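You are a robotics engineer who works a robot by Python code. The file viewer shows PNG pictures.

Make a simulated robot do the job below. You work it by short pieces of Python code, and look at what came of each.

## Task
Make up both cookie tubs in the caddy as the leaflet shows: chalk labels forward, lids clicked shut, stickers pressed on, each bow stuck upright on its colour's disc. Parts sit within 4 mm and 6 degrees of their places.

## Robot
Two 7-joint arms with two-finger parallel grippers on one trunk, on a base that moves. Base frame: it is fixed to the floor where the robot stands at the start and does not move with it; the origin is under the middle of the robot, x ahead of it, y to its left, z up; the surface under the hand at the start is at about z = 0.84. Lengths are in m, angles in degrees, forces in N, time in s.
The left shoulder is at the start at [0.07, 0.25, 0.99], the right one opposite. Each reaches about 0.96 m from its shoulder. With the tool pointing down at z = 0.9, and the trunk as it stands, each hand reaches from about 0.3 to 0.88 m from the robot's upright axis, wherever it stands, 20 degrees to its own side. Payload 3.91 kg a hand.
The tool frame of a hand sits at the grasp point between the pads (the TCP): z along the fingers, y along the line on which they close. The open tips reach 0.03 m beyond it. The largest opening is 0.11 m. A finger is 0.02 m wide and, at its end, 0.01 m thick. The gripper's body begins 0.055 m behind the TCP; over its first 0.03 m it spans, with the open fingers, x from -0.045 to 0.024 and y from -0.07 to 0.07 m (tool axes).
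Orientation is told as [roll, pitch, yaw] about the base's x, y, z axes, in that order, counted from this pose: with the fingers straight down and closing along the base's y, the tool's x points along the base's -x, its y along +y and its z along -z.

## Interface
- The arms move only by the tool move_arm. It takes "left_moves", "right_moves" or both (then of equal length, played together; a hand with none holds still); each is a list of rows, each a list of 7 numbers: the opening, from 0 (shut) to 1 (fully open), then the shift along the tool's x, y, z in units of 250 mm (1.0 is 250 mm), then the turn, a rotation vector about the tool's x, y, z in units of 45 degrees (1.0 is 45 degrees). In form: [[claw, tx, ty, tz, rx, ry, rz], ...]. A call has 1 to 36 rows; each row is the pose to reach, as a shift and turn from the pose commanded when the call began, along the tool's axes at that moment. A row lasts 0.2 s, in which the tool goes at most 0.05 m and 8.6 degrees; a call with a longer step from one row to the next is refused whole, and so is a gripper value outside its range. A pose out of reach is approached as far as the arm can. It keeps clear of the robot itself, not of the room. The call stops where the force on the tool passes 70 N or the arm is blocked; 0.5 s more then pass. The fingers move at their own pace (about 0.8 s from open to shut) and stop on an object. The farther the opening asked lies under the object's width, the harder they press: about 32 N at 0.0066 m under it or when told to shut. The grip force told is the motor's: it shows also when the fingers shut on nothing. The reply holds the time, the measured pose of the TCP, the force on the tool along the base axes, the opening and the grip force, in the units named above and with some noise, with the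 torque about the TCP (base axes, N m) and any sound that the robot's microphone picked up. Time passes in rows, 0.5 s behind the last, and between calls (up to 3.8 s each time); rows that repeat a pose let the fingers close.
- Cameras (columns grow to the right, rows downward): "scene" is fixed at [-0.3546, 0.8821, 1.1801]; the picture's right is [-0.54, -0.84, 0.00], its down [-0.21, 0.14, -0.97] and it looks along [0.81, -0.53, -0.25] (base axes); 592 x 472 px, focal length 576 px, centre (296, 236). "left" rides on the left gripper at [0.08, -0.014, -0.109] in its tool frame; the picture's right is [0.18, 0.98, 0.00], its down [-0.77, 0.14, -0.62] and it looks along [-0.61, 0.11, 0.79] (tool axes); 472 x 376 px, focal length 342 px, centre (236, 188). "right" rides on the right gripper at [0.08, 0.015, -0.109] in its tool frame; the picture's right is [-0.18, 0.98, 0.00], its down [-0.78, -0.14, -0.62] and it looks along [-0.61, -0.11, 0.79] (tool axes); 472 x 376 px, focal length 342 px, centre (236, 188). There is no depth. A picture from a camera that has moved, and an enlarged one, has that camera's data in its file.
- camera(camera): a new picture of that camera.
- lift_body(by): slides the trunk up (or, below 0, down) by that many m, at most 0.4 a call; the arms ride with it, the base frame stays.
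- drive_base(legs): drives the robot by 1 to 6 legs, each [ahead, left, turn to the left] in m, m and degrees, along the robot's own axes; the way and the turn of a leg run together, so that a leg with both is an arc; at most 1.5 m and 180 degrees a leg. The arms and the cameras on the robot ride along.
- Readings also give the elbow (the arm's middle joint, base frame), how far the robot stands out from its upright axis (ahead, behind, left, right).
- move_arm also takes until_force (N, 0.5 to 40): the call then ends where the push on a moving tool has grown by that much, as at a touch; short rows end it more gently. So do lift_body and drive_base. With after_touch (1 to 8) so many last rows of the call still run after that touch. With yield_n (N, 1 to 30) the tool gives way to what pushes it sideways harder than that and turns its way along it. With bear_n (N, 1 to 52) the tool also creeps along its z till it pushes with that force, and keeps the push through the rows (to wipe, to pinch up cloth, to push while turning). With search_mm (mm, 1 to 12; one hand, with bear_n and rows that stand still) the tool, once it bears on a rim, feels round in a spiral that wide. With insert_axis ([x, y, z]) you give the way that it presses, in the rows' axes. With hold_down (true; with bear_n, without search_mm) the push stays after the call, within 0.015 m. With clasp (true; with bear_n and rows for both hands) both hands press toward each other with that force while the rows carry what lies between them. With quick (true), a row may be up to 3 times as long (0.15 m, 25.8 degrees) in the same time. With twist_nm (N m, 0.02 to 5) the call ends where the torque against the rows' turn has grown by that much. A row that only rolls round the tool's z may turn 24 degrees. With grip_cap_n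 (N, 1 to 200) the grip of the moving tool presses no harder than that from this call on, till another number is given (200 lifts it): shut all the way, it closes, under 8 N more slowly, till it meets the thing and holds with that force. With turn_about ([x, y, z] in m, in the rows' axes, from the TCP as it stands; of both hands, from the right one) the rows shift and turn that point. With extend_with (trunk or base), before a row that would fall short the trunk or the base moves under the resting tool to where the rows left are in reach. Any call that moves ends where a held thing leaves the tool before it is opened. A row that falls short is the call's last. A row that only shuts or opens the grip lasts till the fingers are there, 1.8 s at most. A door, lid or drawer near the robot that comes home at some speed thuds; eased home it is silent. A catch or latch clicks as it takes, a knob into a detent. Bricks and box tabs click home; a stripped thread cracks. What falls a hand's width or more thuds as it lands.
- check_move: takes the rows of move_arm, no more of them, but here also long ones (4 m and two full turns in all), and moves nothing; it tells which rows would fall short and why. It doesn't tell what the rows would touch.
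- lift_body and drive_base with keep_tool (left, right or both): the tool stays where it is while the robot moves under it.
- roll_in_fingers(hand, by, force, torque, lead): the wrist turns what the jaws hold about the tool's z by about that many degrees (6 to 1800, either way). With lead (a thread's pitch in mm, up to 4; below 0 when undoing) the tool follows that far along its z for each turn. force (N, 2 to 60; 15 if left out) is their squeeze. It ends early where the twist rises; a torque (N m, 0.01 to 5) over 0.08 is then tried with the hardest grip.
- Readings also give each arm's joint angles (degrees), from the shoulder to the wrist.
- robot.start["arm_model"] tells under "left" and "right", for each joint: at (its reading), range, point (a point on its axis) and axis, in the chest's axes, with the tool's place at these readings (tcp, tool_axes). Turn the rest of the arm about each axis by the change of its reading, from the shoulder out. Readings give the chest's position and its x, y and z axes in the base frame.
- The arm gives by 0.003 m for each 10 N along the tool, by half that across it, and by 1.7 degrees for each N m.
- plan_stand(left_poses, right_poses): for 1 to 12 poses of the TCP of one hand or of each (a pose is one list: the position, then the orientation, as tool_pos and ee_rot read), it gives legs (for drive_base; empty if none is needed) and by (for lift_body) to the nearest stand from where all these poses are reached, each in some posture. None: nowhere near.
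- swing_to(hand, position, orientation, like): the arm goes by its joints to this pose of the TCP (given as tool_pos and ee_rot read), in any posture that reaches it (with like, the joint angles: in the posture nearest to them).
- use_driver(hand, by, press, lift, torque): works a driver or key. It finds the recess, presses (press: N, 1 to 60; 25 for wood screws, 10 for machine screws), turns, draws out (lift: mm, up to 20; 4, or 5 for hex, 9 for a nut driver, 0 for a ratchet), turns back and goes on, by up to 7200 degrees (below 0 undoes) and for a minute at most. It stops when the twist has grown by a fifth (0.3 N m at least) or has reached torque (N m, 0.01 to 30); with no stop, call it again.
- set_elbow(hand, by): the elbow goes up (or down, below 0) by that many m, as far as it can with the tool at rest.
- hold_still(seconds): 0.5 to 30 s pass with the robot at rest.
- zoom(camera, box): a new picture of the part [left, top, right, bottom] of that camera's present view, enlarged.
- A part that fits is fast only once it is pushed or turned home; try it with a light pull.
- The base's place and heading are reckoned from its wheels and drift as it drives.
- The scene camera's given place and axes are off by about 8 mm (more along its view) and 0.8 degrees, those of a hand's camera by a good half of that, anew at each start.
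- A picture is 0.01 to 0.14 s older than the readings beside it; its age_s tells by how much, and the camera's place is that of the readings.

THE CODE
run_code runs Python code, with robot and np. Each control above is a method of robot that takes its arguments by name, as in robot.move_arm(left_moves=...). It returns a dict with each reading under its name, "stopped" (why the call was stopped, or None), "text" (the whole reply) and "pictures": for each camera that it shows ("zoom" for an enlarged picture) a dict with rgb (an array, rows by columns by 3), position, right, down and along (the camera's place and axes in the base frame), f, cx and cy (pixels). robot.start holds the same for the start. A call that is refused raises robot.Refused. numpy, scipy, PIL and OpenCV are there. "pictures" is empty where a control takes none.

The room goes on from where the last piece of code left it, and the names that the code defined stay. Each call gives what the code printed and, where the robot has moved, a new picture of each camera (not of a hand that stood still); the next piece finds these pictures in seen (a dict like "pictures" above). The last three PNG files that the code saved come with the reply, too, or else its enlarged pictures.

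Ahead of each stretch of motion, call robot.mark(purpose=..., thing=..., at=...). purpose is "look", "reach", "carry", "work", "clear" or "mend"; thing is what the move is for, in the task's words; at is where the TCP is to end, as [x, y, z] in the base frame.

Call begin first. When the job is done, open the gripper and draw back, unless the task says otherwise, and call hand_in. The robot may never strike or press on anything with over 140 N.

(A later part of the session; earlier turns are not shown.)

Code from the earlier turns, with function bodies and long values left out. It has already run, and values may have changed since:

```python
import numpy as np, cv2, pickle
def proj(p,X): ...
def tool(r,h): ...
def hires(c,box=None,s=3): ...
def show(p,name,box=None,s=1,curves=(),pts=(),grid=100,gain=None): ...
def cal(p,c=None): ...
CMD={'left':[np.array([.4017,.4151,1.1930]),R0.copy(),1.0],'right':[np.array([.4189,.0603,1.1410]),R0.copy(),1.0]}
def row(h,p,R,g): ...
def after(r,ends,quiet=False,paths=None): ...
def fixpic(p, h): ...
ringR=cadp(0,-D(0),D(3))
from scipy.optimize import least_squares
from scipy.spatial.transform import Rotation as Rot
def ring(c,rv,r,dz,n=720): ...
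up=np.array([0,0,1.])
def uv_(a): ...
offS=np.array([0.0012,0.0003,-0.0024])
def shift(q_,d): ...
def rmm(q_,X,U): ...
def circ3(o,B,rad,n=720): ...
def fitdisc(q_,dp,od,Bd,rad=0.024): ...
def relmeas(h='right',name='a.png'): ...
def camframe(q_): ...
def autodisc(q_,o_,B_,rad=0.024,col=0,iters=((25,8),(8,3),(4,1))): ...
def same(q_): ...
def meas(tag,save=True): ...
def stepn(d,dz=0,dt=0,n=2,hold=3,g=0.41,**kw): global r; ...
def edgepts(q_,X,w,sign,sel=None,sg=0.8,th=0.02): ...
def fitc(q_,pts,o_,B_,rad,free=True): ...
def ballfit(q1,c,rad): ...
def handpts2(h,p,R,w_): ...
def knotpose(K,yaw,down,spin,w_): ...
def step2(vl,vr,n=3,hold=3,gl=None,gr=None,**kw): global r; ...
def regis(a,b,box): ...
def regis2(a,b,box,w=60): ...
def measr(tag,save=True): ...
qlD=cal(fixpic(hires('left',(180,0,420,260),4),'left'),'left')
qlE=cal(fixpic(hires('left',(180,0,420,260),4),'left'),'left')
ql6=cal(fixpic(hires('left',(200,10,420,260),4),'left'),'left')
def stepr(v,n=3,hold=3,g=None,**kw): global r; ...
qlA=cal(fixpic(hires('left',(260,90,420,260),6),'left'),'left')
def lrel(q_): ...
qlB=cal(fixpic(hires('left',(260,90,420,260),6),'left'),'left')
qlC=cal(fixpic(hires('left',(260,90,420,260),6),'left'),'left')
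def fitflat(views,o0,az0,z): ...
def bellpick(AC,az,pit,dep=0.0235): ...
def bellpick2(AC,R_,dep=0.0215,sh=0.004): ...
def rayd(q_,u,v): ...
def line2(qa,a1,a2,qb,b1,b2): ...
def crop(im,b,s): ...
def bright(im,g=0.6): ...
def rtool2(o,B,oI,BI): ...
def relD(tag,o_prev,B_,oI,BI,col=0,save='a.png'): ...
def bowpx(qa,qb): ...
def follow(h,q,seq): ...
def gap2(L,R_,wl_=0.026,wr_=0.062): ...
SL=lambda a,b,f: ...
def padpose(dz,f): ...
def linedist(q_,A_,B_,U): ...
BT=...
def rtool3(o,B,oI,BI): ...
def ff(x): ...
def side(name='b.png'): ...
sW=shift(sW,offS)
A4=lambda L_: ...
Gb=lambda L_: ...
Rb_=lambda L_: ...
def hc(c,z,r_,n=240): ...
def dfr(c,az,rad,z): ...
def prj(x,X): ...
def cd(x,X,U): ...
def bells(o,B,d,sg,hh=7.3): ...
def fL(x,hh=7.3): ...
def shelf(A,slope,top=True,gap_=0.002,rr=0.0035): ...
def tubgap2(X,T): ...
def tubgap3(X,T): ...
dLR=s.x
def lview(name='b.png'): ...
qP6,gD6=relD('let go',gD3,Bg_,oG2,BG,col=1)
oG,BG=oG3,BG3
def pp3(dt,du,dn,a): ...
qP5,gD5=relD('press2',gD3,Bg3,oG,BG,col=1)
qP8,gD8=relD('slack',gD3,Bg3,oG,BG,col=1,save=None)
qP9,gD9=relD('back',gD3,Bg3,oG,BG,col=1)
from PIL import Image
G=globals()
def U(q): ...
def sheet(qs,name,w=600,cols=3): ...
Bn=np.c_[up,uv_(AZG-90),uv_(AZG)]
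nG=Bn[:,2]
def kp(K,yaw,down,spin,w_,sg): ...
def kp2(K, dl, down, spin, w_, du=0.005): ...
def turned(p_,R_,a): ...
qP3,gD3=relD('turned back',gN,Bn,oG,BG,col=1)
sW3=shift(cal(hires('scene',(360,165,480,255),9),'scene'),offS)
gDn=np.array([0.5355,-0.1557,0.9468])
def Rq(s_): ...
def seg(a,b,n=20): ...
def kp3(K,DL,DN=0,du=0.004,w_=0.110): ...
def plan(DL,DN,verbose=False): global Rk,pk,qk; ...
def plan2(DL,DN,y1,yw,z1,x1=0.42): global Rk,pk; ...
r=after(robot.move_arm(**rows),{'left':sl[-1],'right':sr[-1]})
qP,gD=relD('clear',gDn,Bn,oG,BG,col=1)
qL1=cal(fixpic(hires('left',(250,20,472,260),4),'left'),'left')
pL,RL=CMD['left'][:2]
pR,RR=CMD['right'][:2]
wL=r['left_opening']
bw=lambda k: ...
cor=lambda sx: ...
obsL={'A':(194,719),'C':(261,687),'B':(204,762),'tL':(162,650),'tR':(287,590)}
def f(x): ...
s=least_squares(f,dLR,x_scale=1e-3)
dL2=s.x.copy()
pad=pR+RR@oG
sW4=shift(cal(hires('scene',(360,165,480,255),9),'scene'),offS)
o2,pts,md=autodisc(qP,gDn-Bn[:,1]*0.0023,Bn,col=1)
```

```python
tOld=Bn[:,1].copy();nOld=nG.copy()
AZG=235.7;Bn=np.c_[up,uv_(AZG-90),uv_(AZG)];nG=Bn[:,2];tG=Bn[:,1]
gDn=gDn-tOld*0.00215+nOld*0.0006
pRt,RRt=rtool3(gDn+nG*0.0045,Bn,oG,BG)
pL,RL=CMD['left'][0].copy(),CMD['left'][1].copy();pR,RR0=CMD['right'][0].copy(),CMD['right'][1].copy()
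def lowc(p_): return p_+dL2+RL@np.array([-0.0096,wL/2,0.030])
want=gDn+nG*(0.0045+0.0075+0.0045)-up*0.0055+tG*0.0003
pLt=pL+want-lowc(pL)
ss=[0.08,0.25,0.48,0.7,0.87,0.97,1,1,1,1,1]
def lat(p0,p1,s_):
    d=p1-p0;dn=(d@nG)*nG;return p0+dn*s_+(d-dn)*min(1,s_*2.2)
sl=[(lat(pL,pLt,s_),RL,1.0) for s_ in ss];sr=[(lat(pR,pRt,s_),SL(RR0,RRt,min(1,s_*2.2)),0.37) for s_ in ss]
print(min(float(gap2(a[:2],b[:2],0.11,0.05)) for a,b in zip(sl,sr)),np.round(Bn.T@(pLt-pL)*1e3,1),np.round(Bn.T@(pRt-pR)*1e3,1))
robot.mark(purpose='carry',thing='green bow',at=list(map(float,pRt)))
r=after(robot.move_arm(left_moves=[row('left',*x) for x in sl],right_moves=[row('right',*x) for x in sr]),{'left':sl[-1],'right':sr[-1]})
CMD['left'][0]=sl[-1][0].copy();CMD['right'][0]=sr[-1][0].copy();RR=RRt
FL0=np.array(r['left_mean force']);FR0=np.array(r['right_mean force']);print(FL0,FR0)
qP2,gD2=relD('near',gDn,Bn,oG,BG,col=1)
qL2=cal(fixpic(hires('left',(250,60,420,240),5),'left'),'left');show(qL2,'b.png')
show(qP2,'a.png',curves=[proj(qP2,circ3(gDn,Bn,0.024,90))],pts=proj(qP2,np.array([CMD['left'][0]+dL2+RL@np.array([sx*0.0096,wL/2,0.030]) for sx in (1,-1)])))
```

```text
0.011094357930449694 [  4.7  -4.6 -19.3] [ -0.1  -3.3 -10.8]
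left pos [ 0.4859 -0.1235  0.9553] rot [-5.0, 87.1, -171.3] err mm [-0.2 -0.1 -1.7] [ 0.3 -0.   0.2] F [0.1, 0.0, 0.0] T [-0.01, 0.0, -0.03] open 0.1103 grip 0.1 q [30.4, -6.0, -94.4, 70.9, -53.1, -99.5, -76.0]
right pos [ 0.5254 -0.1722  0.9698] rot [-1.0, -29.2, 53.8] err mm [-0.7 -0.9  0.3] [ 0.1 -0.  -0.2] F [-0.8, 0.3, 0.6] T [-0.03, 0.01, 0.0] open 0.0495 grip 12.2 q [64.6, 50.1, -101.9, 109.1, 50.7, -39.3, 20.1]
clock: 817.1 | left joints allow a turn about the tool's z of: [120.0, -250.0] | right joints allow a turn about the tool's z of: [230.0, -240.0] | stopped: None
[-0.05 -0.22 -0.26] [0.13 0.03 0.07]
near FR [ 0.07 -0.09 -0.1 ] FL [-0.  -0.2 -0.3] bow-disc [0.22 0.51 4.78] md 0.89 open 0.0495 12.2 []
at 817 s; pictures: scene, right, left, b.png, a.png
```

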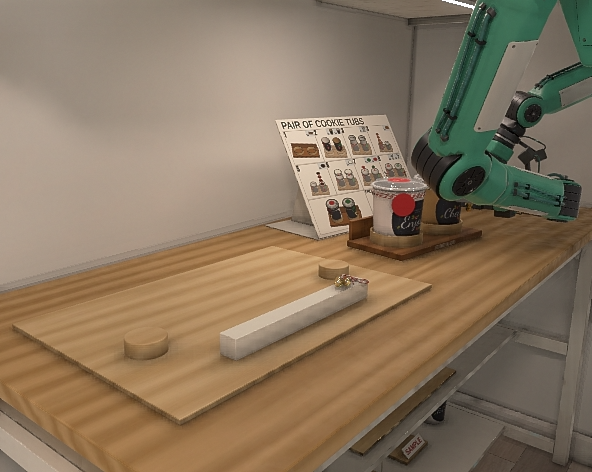

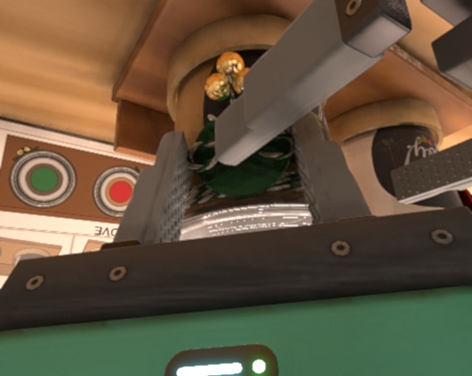

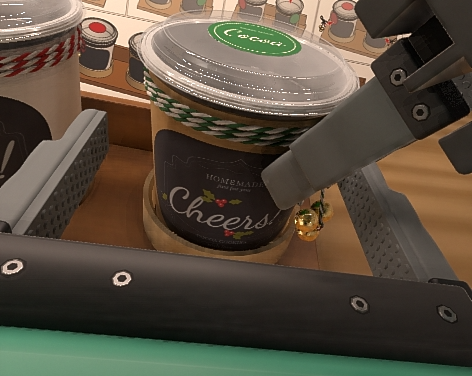

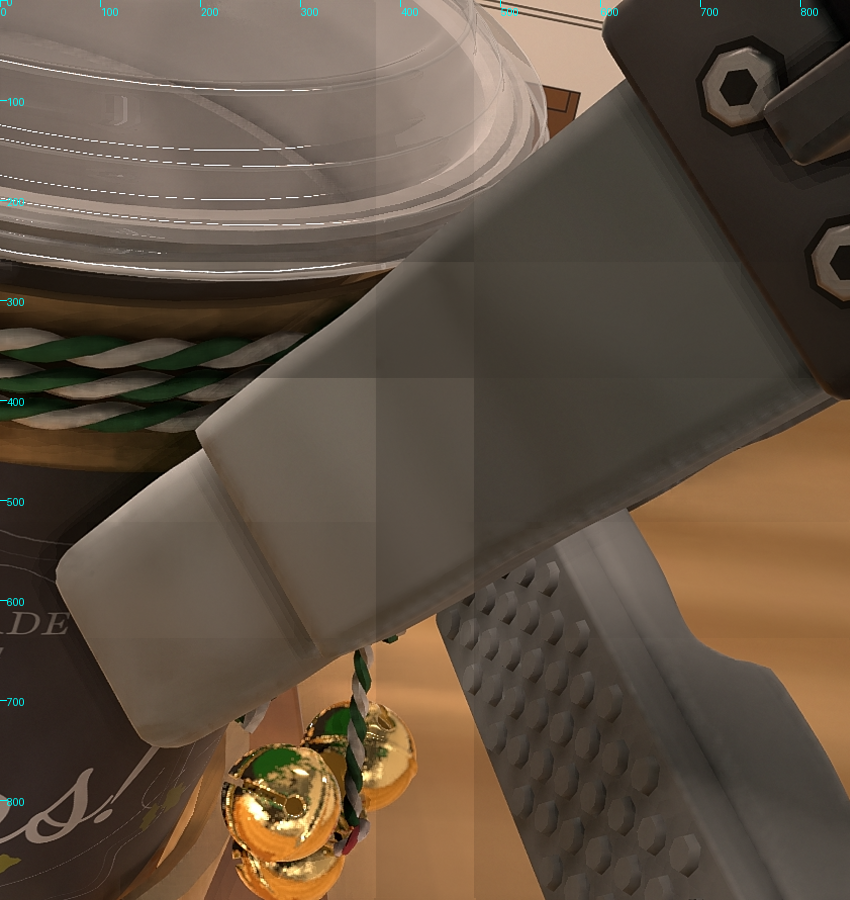

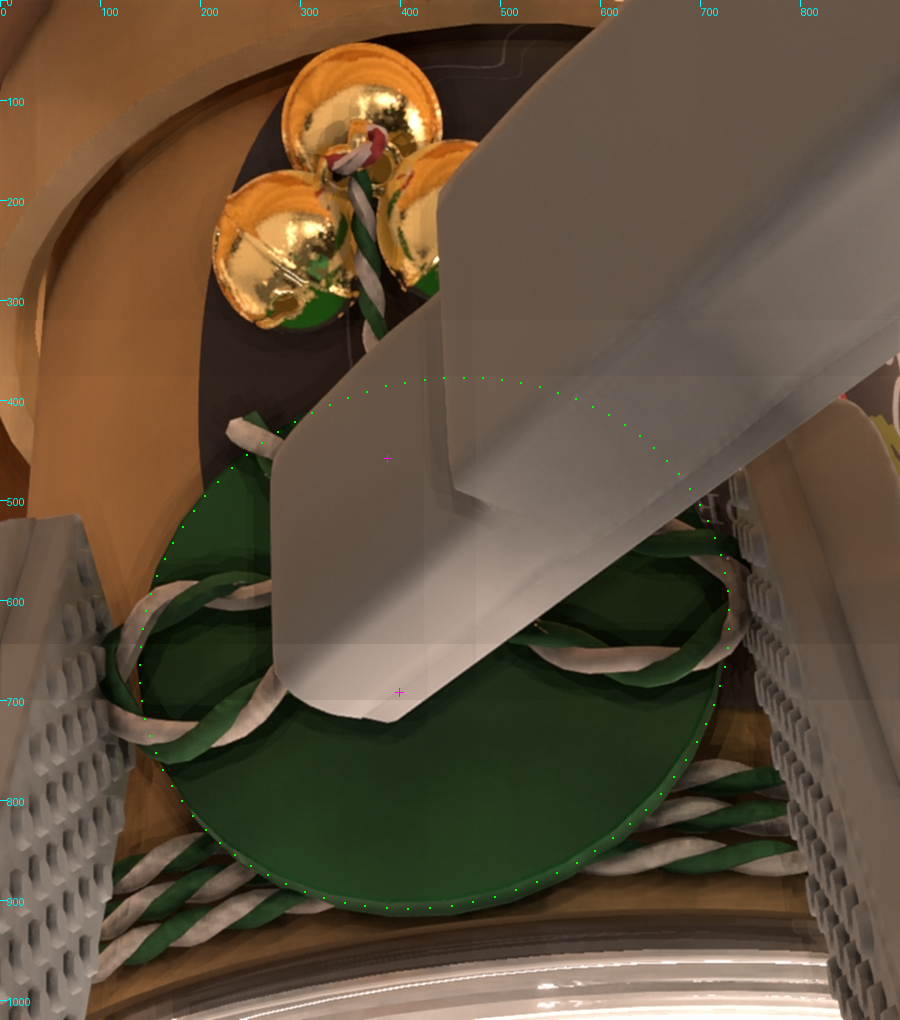

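```python
pL,RL=CMD['left'][:2];pR,RR=CMD['right'][:2]
qL2=cal(fixpic(qL2,'left'),'left') if False else qL2
obsL={'A':(280,802),'C':(361,756),'B':(291,852)}
def f(x):
    d=x[:3]
    return np.r_[rmm(shift(qL2,d),[bw(k) for k in obsL],list(obsL.values()))/np.repeat([0.3,0.3,0.5],2),rmm(qP2,[cor(1)+d],[(391,722)])/0.3,(d-dL2)/0.004]
s=least_squares(f,dL2,x_scale=1e-3);print(np.round(s.fun,1),np.round(s.x*1e3,1))
dL3=s.x.copy();pad=pR+RR@oG
for sx in (1,-1): print('corner rel pad (u,t,n)',np.round(Bn.T@(cor(sx)+dL3-pad)*1e3,1))
print('bow tilt',Rot.from_matrix(Bn.T@RR@BG).as_rotvec(degrees=True))
# in-hand check of the bow against the picture
print({k:np.round(proj(qP2,np.array([bw(k)]))[0]) for k in BT})
```

```text
[ 1.4  0.5 -1.1 -0.  -0.8  0.2  0.2 -0.6  0.3  0.1  0.4] [ 1.1 -0.3 -3.1]
corner rel pad (u,t,n) [15.1 -1.2 10.1]
corner rel pad (u,t,n) [-4.1 -0.5 10.8]
bow tilt [0. 0. 0.]
{'pad': array([418., 602.]), 'A': array([457., 223.]), 'C': array([292., 253.]), 'B': array([364., 122.]), 'eL': array([757., 572.]), 'eR': array([ 89., 677.]), 'tL': array([550., 369.]), 'tR': array([247., 422.]), 'k': array([408., 572.])}
at 817 s; pictures: none, as the robot has not moved
```

```python
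def mv2(L,R,gl=None,gr=None,**kw):
    # L,R: lists of (u,t,n) offsets in mm from the present commands
    global r
    cL,RL_,gL=CMD['left'];cR,RR_,gR=CMD['right'];cL=cL.copy();cR=cR.copy()
    gl=[gL]*len(L) if gl is None else gl;gr=[gR]*len(R) if gr is None else gr
    sl=[(cL+Bn@np.array(v,float)*1e-3,RL_,g) for v,g in zip(L,gl)];sr=[(cR+Bn@np.array(v,float)*1e-3,RR_,g) for v,g in zip(R,gr)]
    r=after(robot.move_arm(left_moves=[row('left',*x) for x in sl],right_moves=[row('right',*x) for x in sr],**kw),{'left':sl[-1],'right':sr[-1]},quiet=True)
    CMD['left']=[sl[-1][0].copy(),RL_,sl[-1][2]];CMD['right']=[sr[-1][0].copy(),RR_,sr[-1][2]]
    FL=np.array(r.get('left_mean force') or r['left_force']);FR=np.array(r.get('right_mean force') or r['right_force'])
    print('FL',np.round(Bn.T@FL,2),'FR',np.round(Bn.T@FR,2),'grip',r['right_grasp_force'],r['right_opening'],r['left_opening'],r['stopped'],[l for l in r['text'].split('\n') if not l.startswith(('left','right','chest','trunk','robot','stands','clock'))])
def look2(ref,name='a.png'):
    q_=cal(fixpic(hires('right',(170,45,320,215),6),'right'),'right');show(q_,name)
    regs={'bells':(215,50,400,320),'loopL':(110,600,250,760),'discTop':(250,830,620,900),'twine':(640,770,790,880),'ringedge':(60,110,200,260),'finger':(262,640,480,735)}
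    print({k:np.round(regis2(ref['rgb'],q_['rgb'],b,70),1).tolist() for k,b in regs.items()})
    return q_
robot.mark(purpose='work',thing='green bow',at=list(map(float,CMD['right'][0]-nG*0.006)))
fs=[0.15,0.42,0.68,0.86,0.96,1,1,1,1,1,1,1]
mv2([(-1.3*min(1,2*f_),0.1*f_,-7.0*f_) for f_ in fs],[(0,-0.3*min(1,2*f_),-5.5*f_) for f_ in fs],grip_cap_n=3)
qP3=look2(qP2)
qP3_,gD3=relD('touch',gD2,Bn,oG,BG,col=1,save=None)
```

```text
clock: 819.6 | left joints allow a turn about the tool's z of: [130.0, -250.0] | right joints allow a turn about the tool's z of: [230.0, -240.0] | stopped: None
FL [0.07 0.05 0.03] FR [-0.03  0.45  0.21] grip 5.0 0.0498 0.1103 None []
{'bells': [-0.0, -0.0], 'loopL': [-0.4, -0.2], 'discTop': [13.9, -0.4], 'twine': [10.8, 1.9], 'ringedge': [-4.2, -45.2], 'finger': [8.2, -8.3]}
touch FR [-0.03  0.45  0.21] FL [-0.1  0.   0.1] bow-disc [2.32 0.09 4.88] md 0.44 open 0.0498 5.0 []
at 820 s; pictures: scene, right, left, a.png
```

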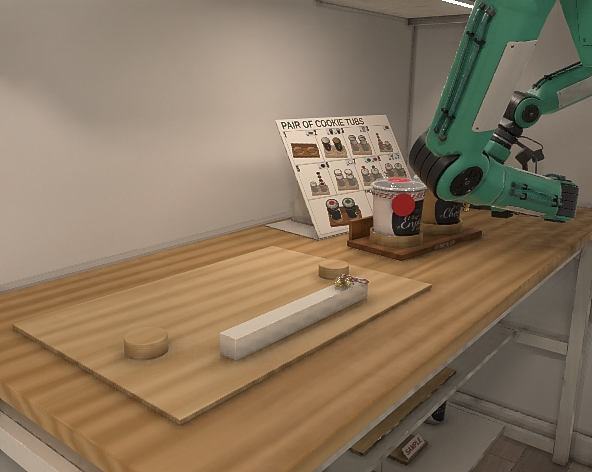

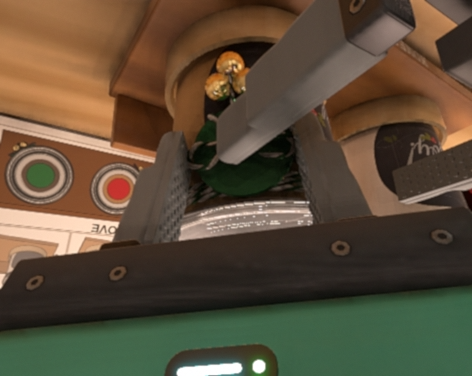

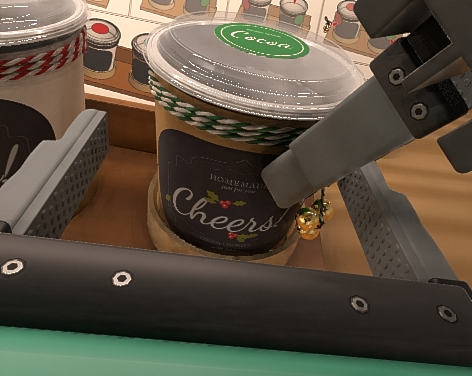

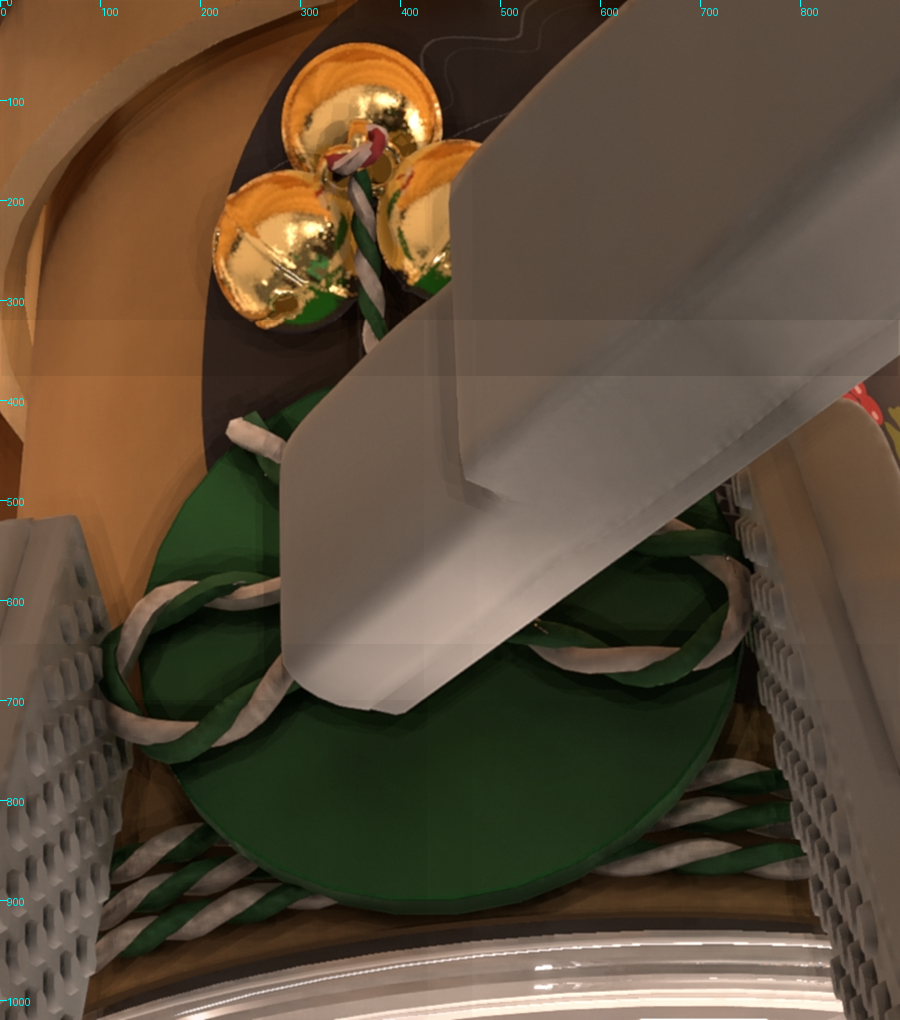

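```python
sheet([qlA,qlB,qlC,qlD,qlE,ql6],'a.png',w=600,cols=3)
for n_ in ('qP2','qP3','qP4','qP5','qP6','qP7','qP8','qP9','qW'):
    q_=G[n_]
    for o0,B_ in ((gDn,Bn),):
        pass
ims=[qP5,qP8,qP9,qP6]
sheet(ims,'b.png',w=700,cols=2)
qL3=cal(fixpic(hires('left',(250,120,400,260),6),'left'),'left');show(qL3,'c.png')
```

```text
at 820 s; pictures: a.png, b.png, c.png
```

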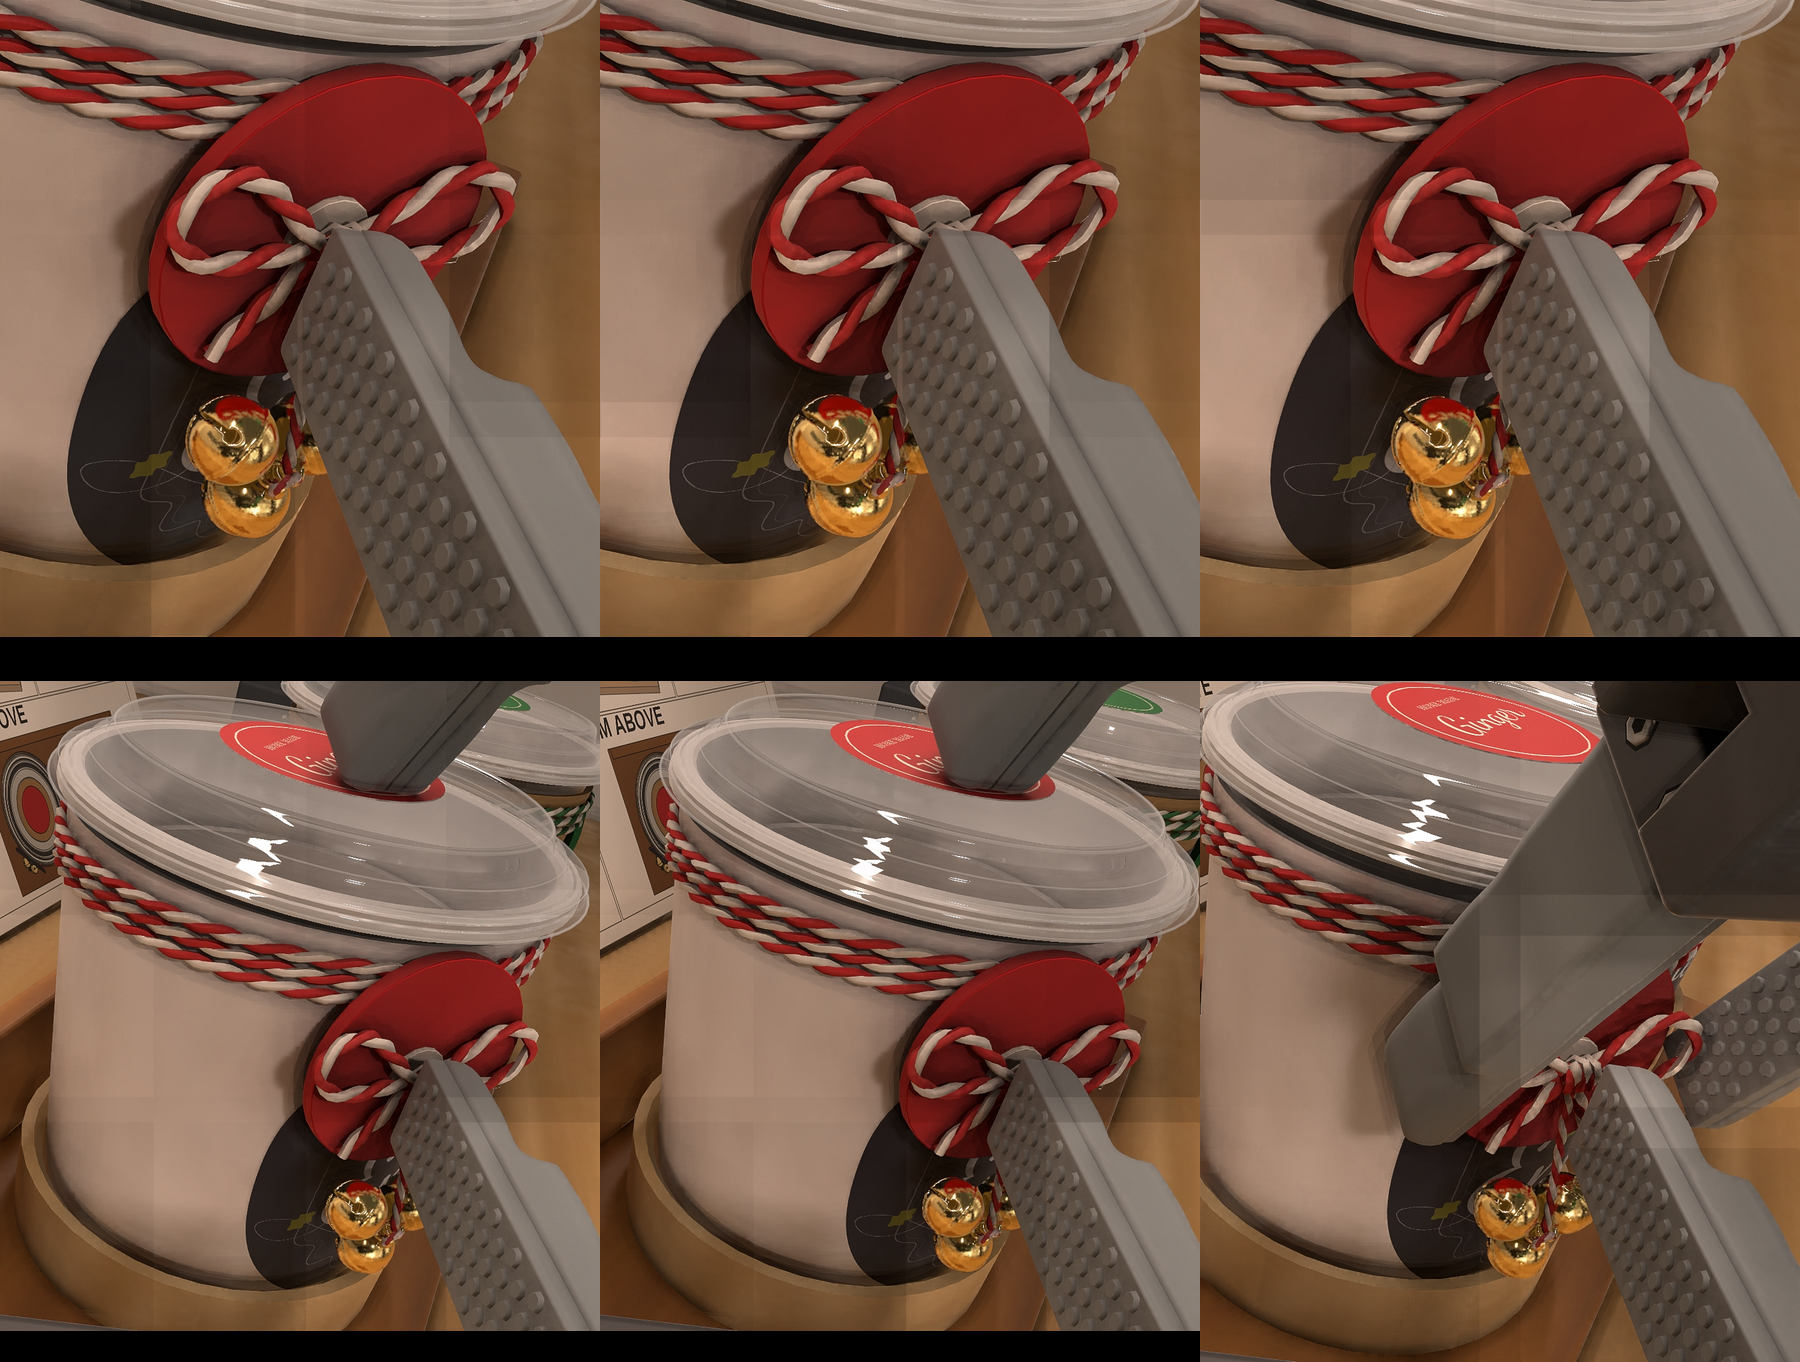

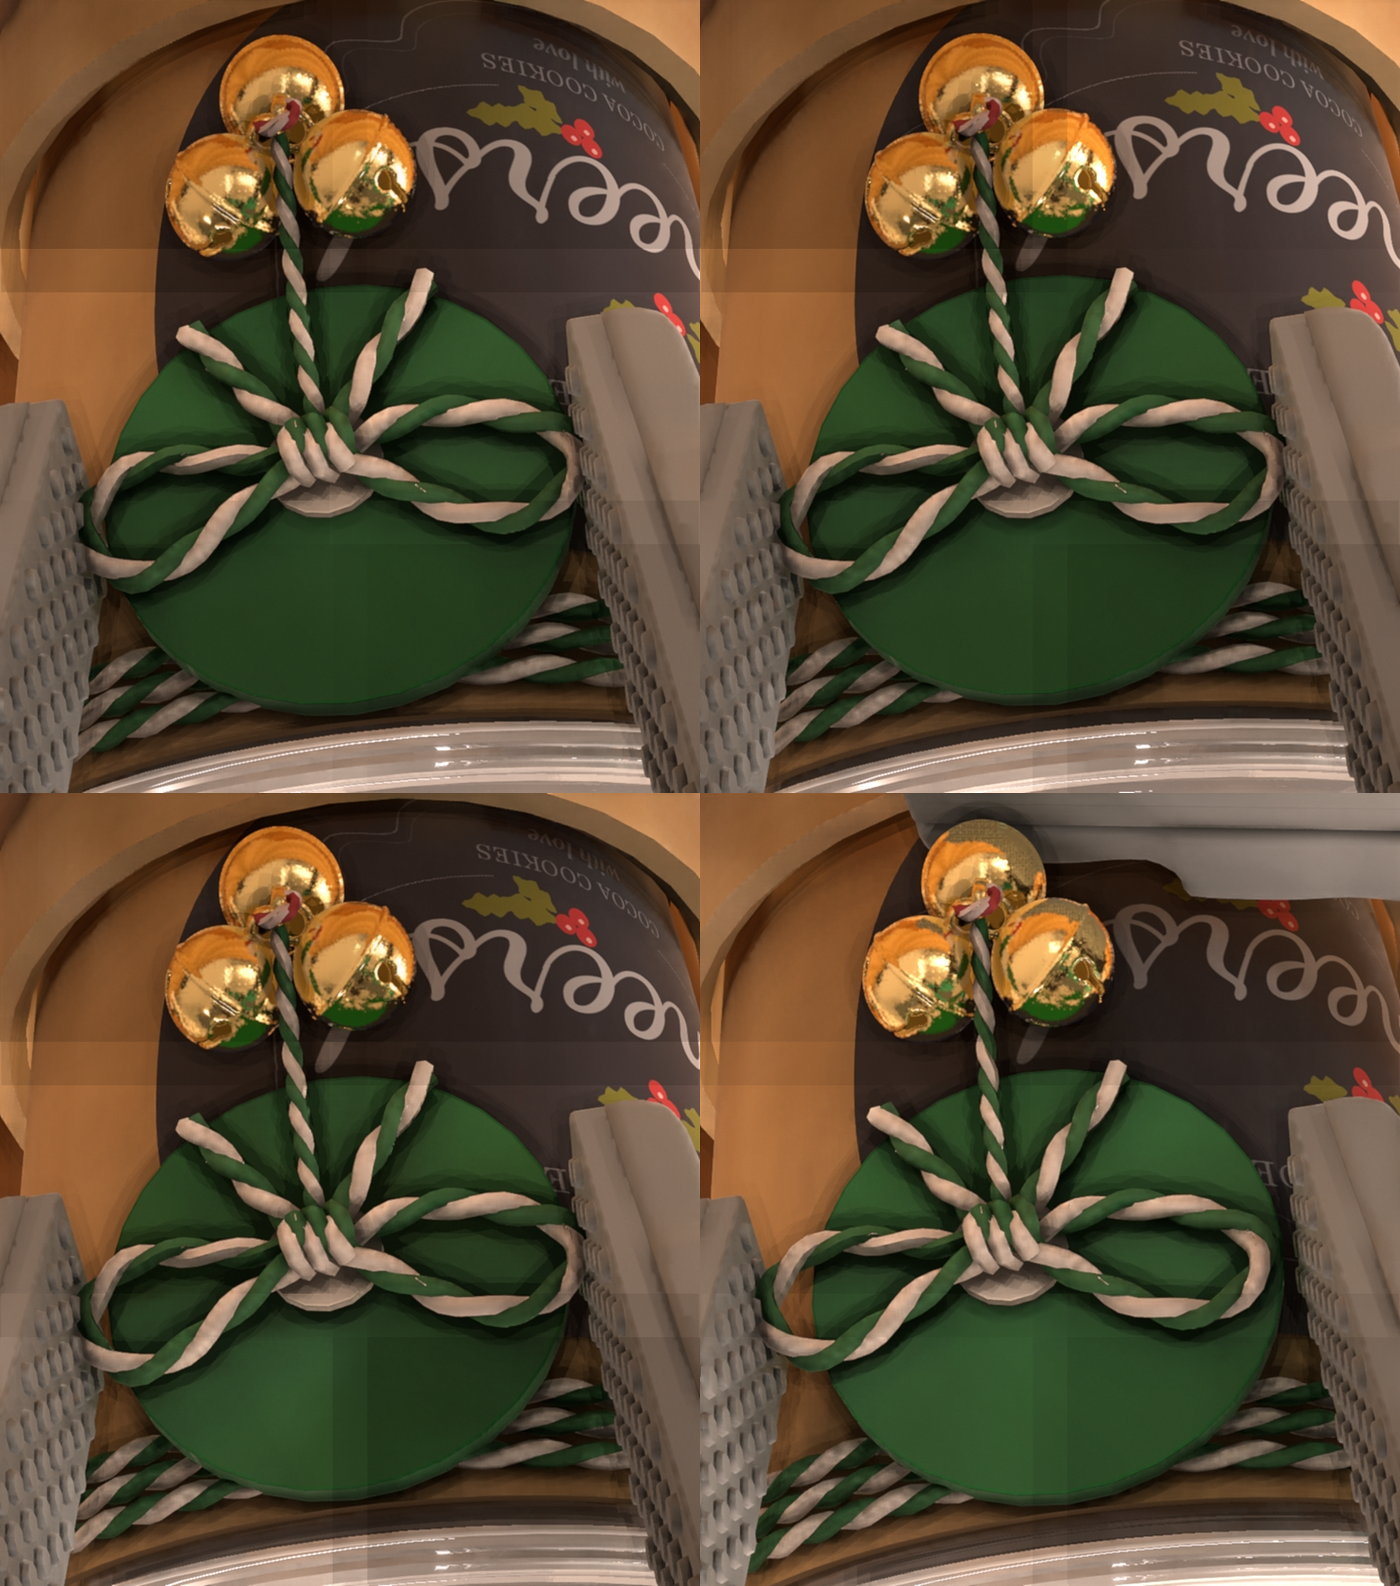

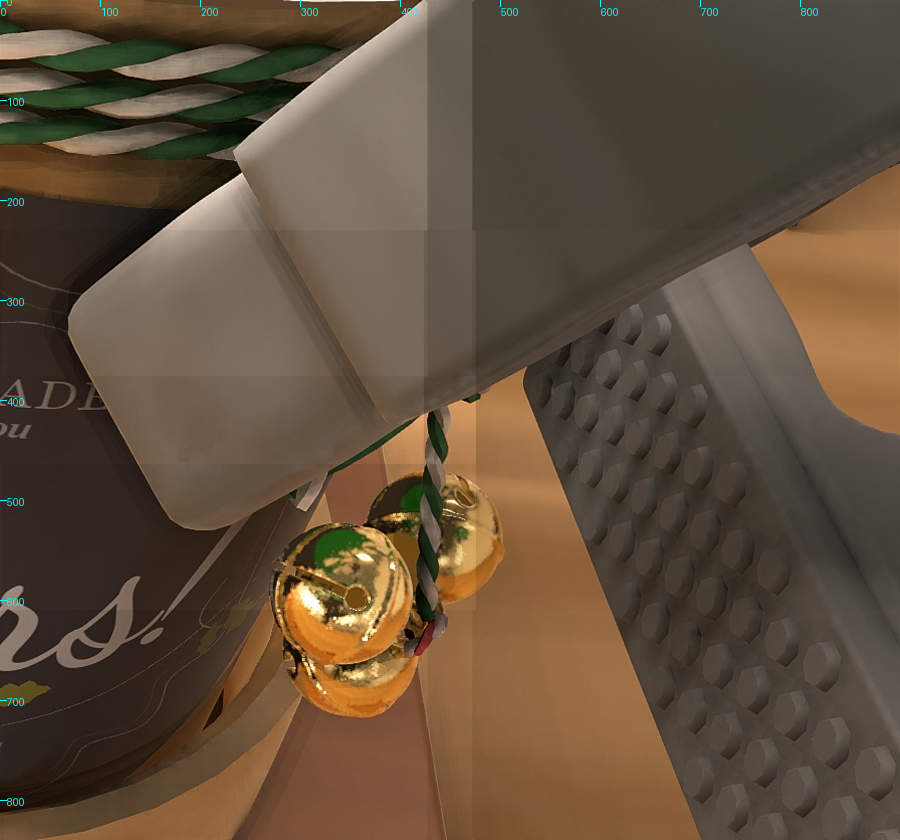

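```python
sW5=shift(cal(hires('scene',(360,165,480,255),9),'scene'),offS)
regsS={'labelL':(660,330,720,480),'Ch':(750,390,830,490),'holly':(830,360,890,410),'hollyLow':(850,455,895,500),'twineL':(610,180,690,230),'lidL':(475,70,560,150),'ring':(700,545,930,640),'redtub':(450,230,590,320)}
print({k:np.round(regis2(sW4['rgb'],sW5['rgb'],b,25)/3.7,2).tolist() for k,b in regsS.items()},'mm right,down')
qL4=cal(fixpic(hires('left',(250,60,420,240),5),'left'),'left')
regsL={'twine':(10,320,190,440),'lid':(60,150,400,280),'text':(0,600,75,680),'s!':(0,750,130,860),'finger':(50,520,300,750),'bells':(220,740,340,870),'leaflet':(470,0,590,90)}
print({k:np.round(regis2(qL2['rgb'],qL4['rgb'],b,75),1).tolist() for k,b in regsL.items()})
Image.fromarray(np.hstack([qL2['rgb'],qL4['rgb']])).save('a.png')
Image.fromarray(np.hstack([sW4['rgb'][:700,450:1080],sW5['rgb'][:700,450:1080]])).save('b.png')
Image.fromarray(np.hstack([qP2['rgb'],qP3['rgb']])).save('c.png')
```

```text
{'labelL': [-2.38, -1.53], 'Ch': [-2.14, -1.04], 'holly': [-2.09, -1.06], 'hollyLow': [-1.57, -1.02], 'twineL': [-4.28, -0.82], 'lidL': [-0.77, -0.06], 'ring': [-0.02, -0.01], 'redtub': [0.0, 0.0]} mm right,down
{'twine': [24.6, -1.1], 'lid': [44.1, 19.8], 'text': [44.1, 73.0], 's!': [22.7, 13.0], 'finger': [1.1, -5.6], 'bells': [3.1, -7.8], 'leaflet': [6.9, 3.0]}
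at 820 s; pictures: a.png, b.png, c.png
```

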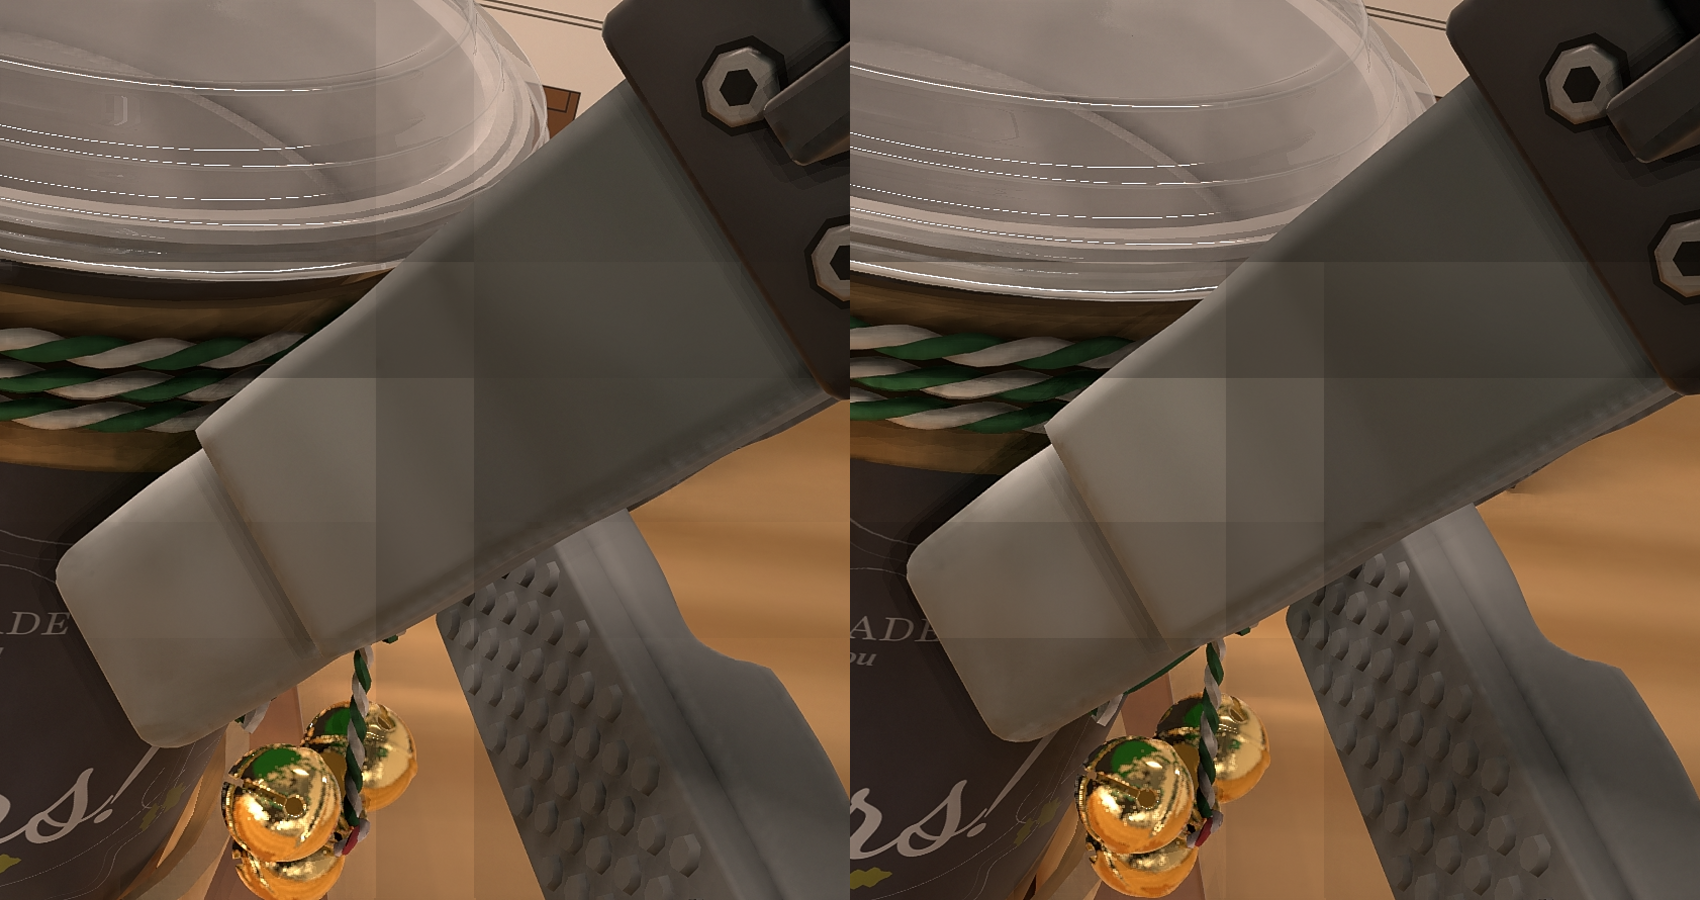

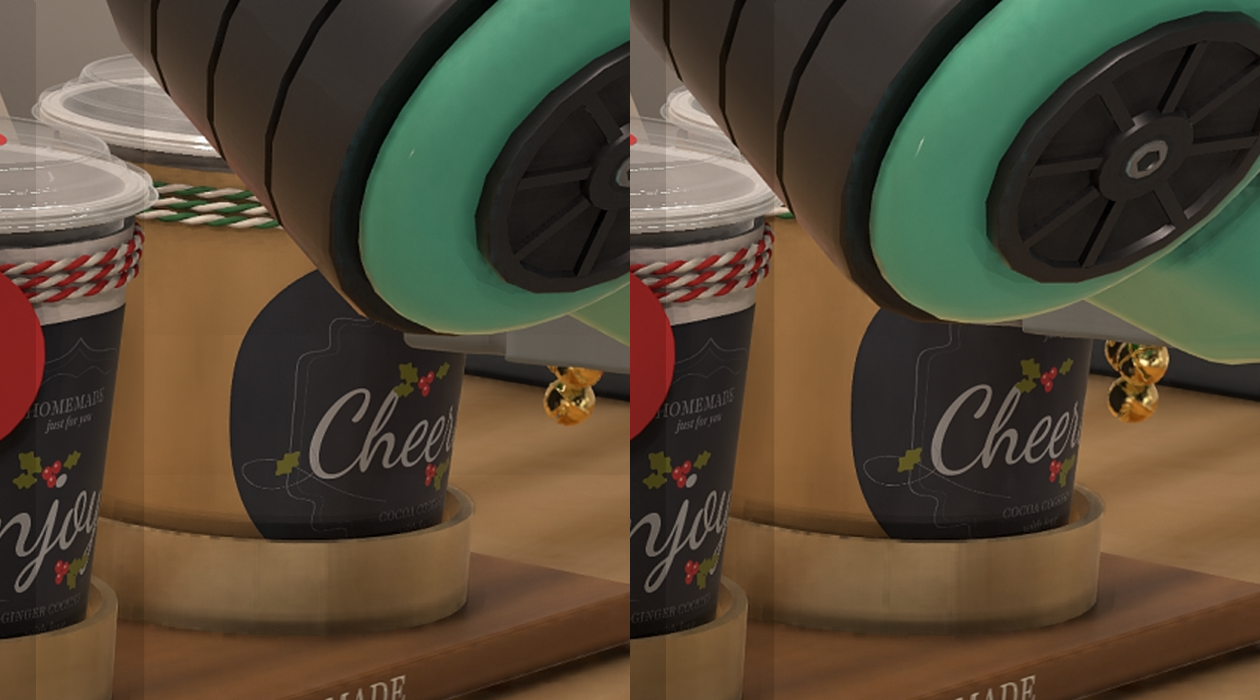

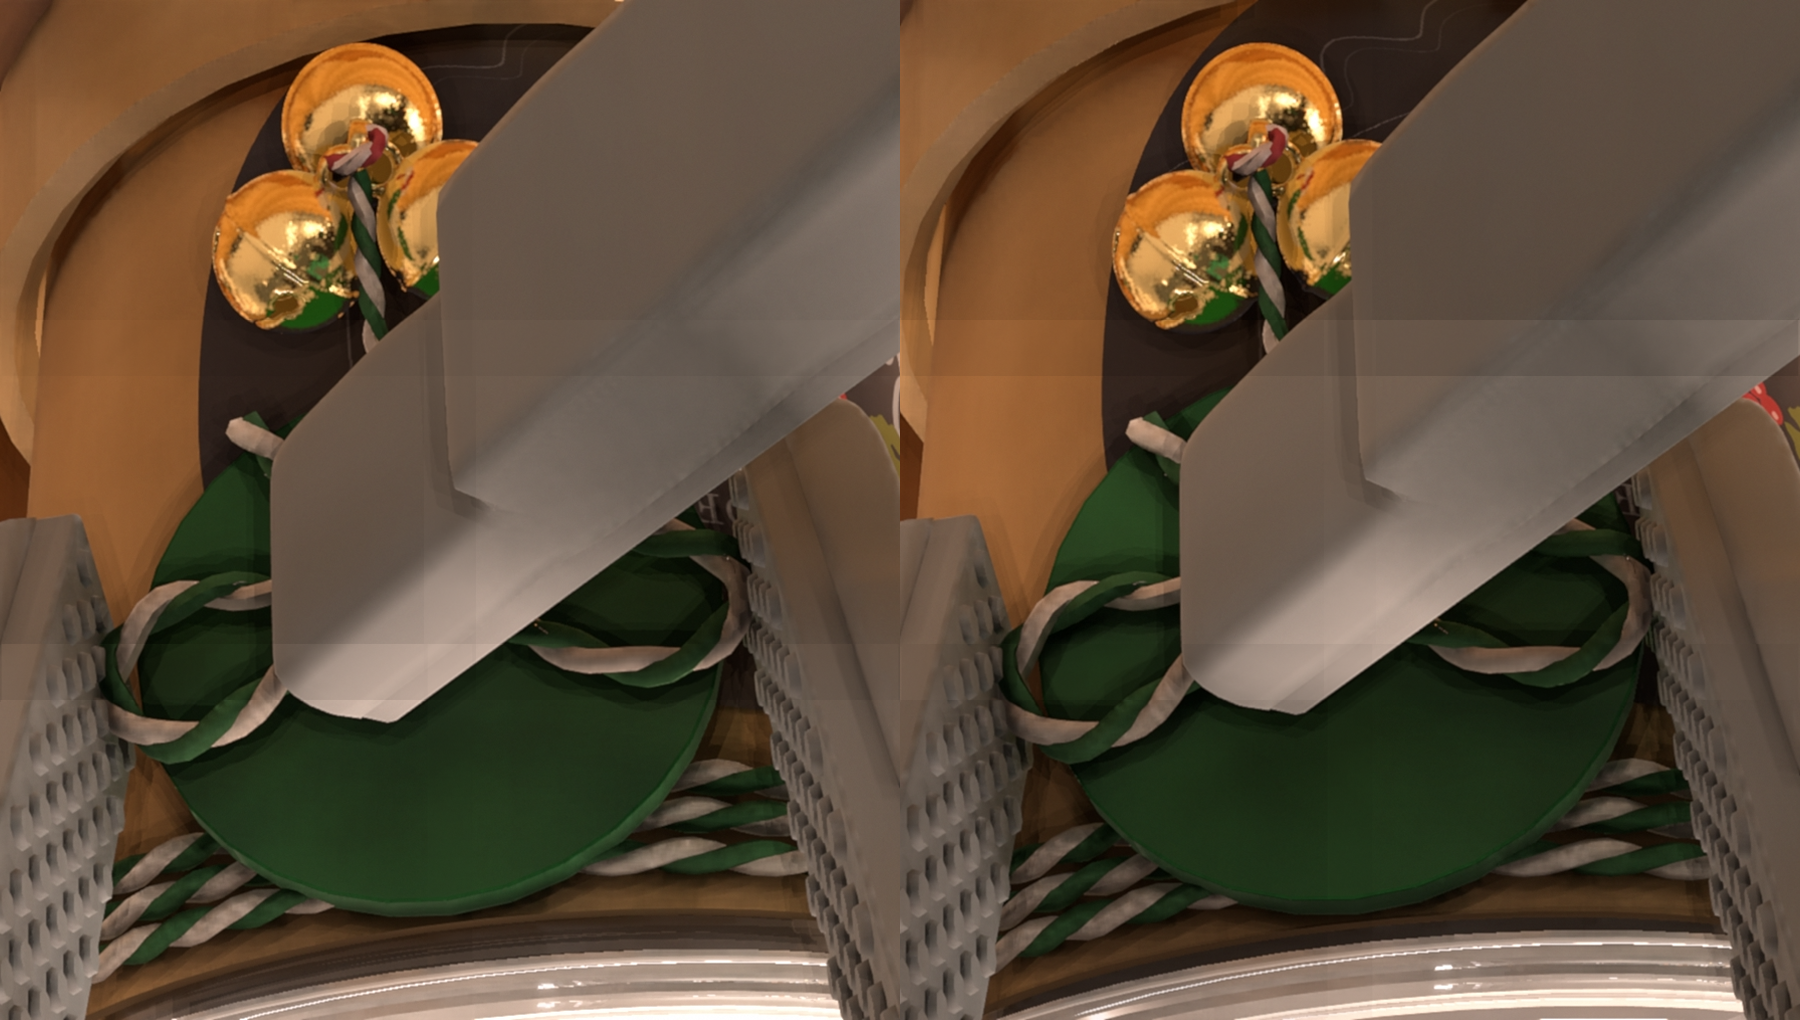

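```python
fs=[0.25,0.5,0.7,0.87,1,1,1,1,1,1,1,1]
mv2([(0.3*f_,-0.2*f_,-3.4*f_) for f_ in fs],[(0,0.3*f_,0) for f_ in fs],grip_cap_n=1.5)
qP4=look2(qP3)
def sleeve(ref):
    q_=shift(cal(hires('scene',(360,165,480,255),9),'scene'),offS)
    print('scene mm right,down',{k:np.round(regis2(ref['rgb'],q_['rgb'],regsS[k],30)/3.7,2).tolist() for k in ('Ch','holly','hollyLow','lidL')})
    return q_
regsS['lidL']=(475,85,505,125)
sW6=sleeve(sW5)
```

```text
clock: 822.1 | left joints allow a turn about the tool's z of: [130.0, -250.0] | right joints allow a turn about the tool's z of: [230.0, -240.0] | stopped: None
FL [ 0.03 -0.41  1.35] FR [ 0.2   0.68 -1.42] grip 3.0 0.0502 0.1103 None []
{'bells': [0.2, -0.2], 'loopL': [0.2, 0.1], 'discTop': [1.7, -4.7], 'twine': [-1.0, -5.4], 'ringedge': [-1.8, 0.2], 'finger': [6.7, 26.2]}
scene mm right,down {'Ch': [0.0, 0.5], 'holly': [0.06, 0.56], 'hollyLow': [-0.02, 0.49], 'lidL': [-1.11, 1.34]}
at 822 s; pictures: scene, left, a.png
```

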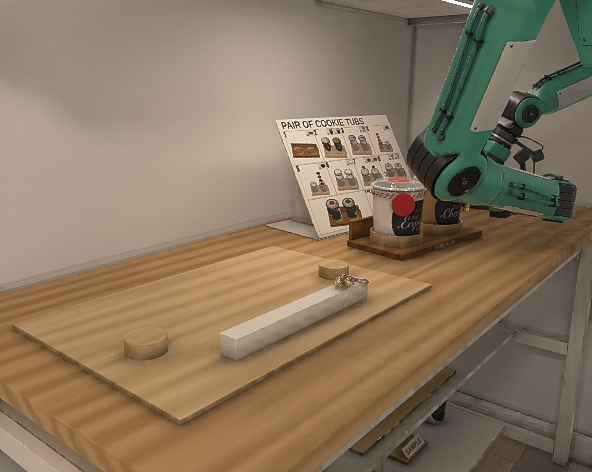

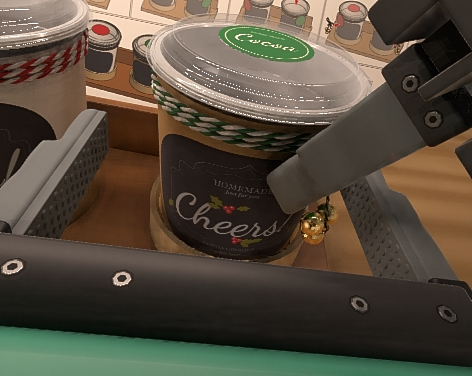

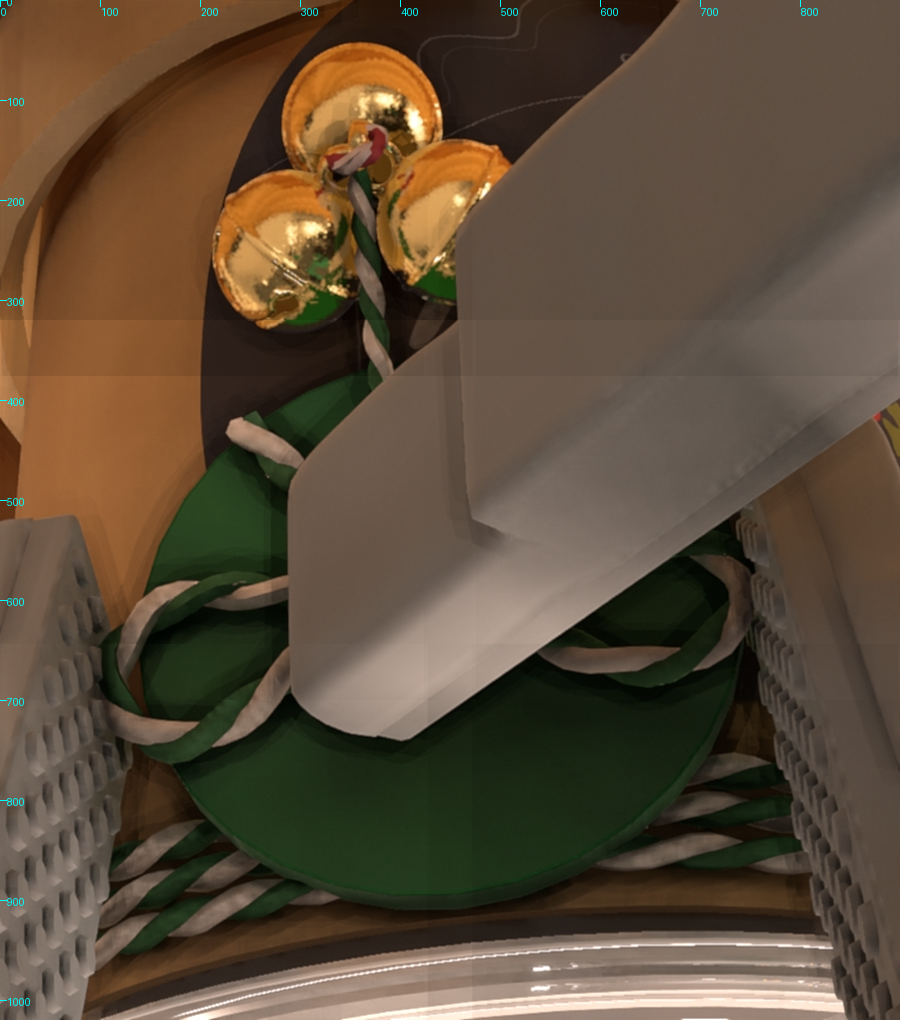

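```python
fs=[0.2,0.42,0.64,0.84,1,1,1,1,1,1,1,1]
mv2([(0.5*f_,-0.3*f_,-3.4*f_) for f_ in fs],[(0.5*f_,0.2*f_,1.5*f_) for f_ in fs])
qP5=look2(qP4)
sW7=sleeve(sW6)
qL5=cal(fixpic(hires('left',(250,120,400,260),6),'left'),'left');show(qL5,'c.png')
```

```text
clock: 824.6 | left joints allow a turn about the tool's z of: [130.0, -250.0] | right joints allow a turn about the tool's z of: [230.0, -240.0] | stopped: None
FL [ 0.54 -0.78  4.25] FR [ 0.89  0.9  -2.1 ] grip 2.4 0.0504 0.1103 None []
{'bells': [-1.3, 16.3], 'loopL': [8.1, 16.4], 'discTop': [6.5, 13.2], 'twine': [2.6, 11.6], 'ringedge': [3.9, 7.8], 'finger': [6.6, 13.5]}
scene mm right,down {'Ch': [-0.0, -0.39], 'holly': [-0.03, -0.59], 'hollyLow': [0.0, -0.6], 'lidL': [-1.08, 1.43]}
at 825 s; pictures: scene, a.png, c.png
```

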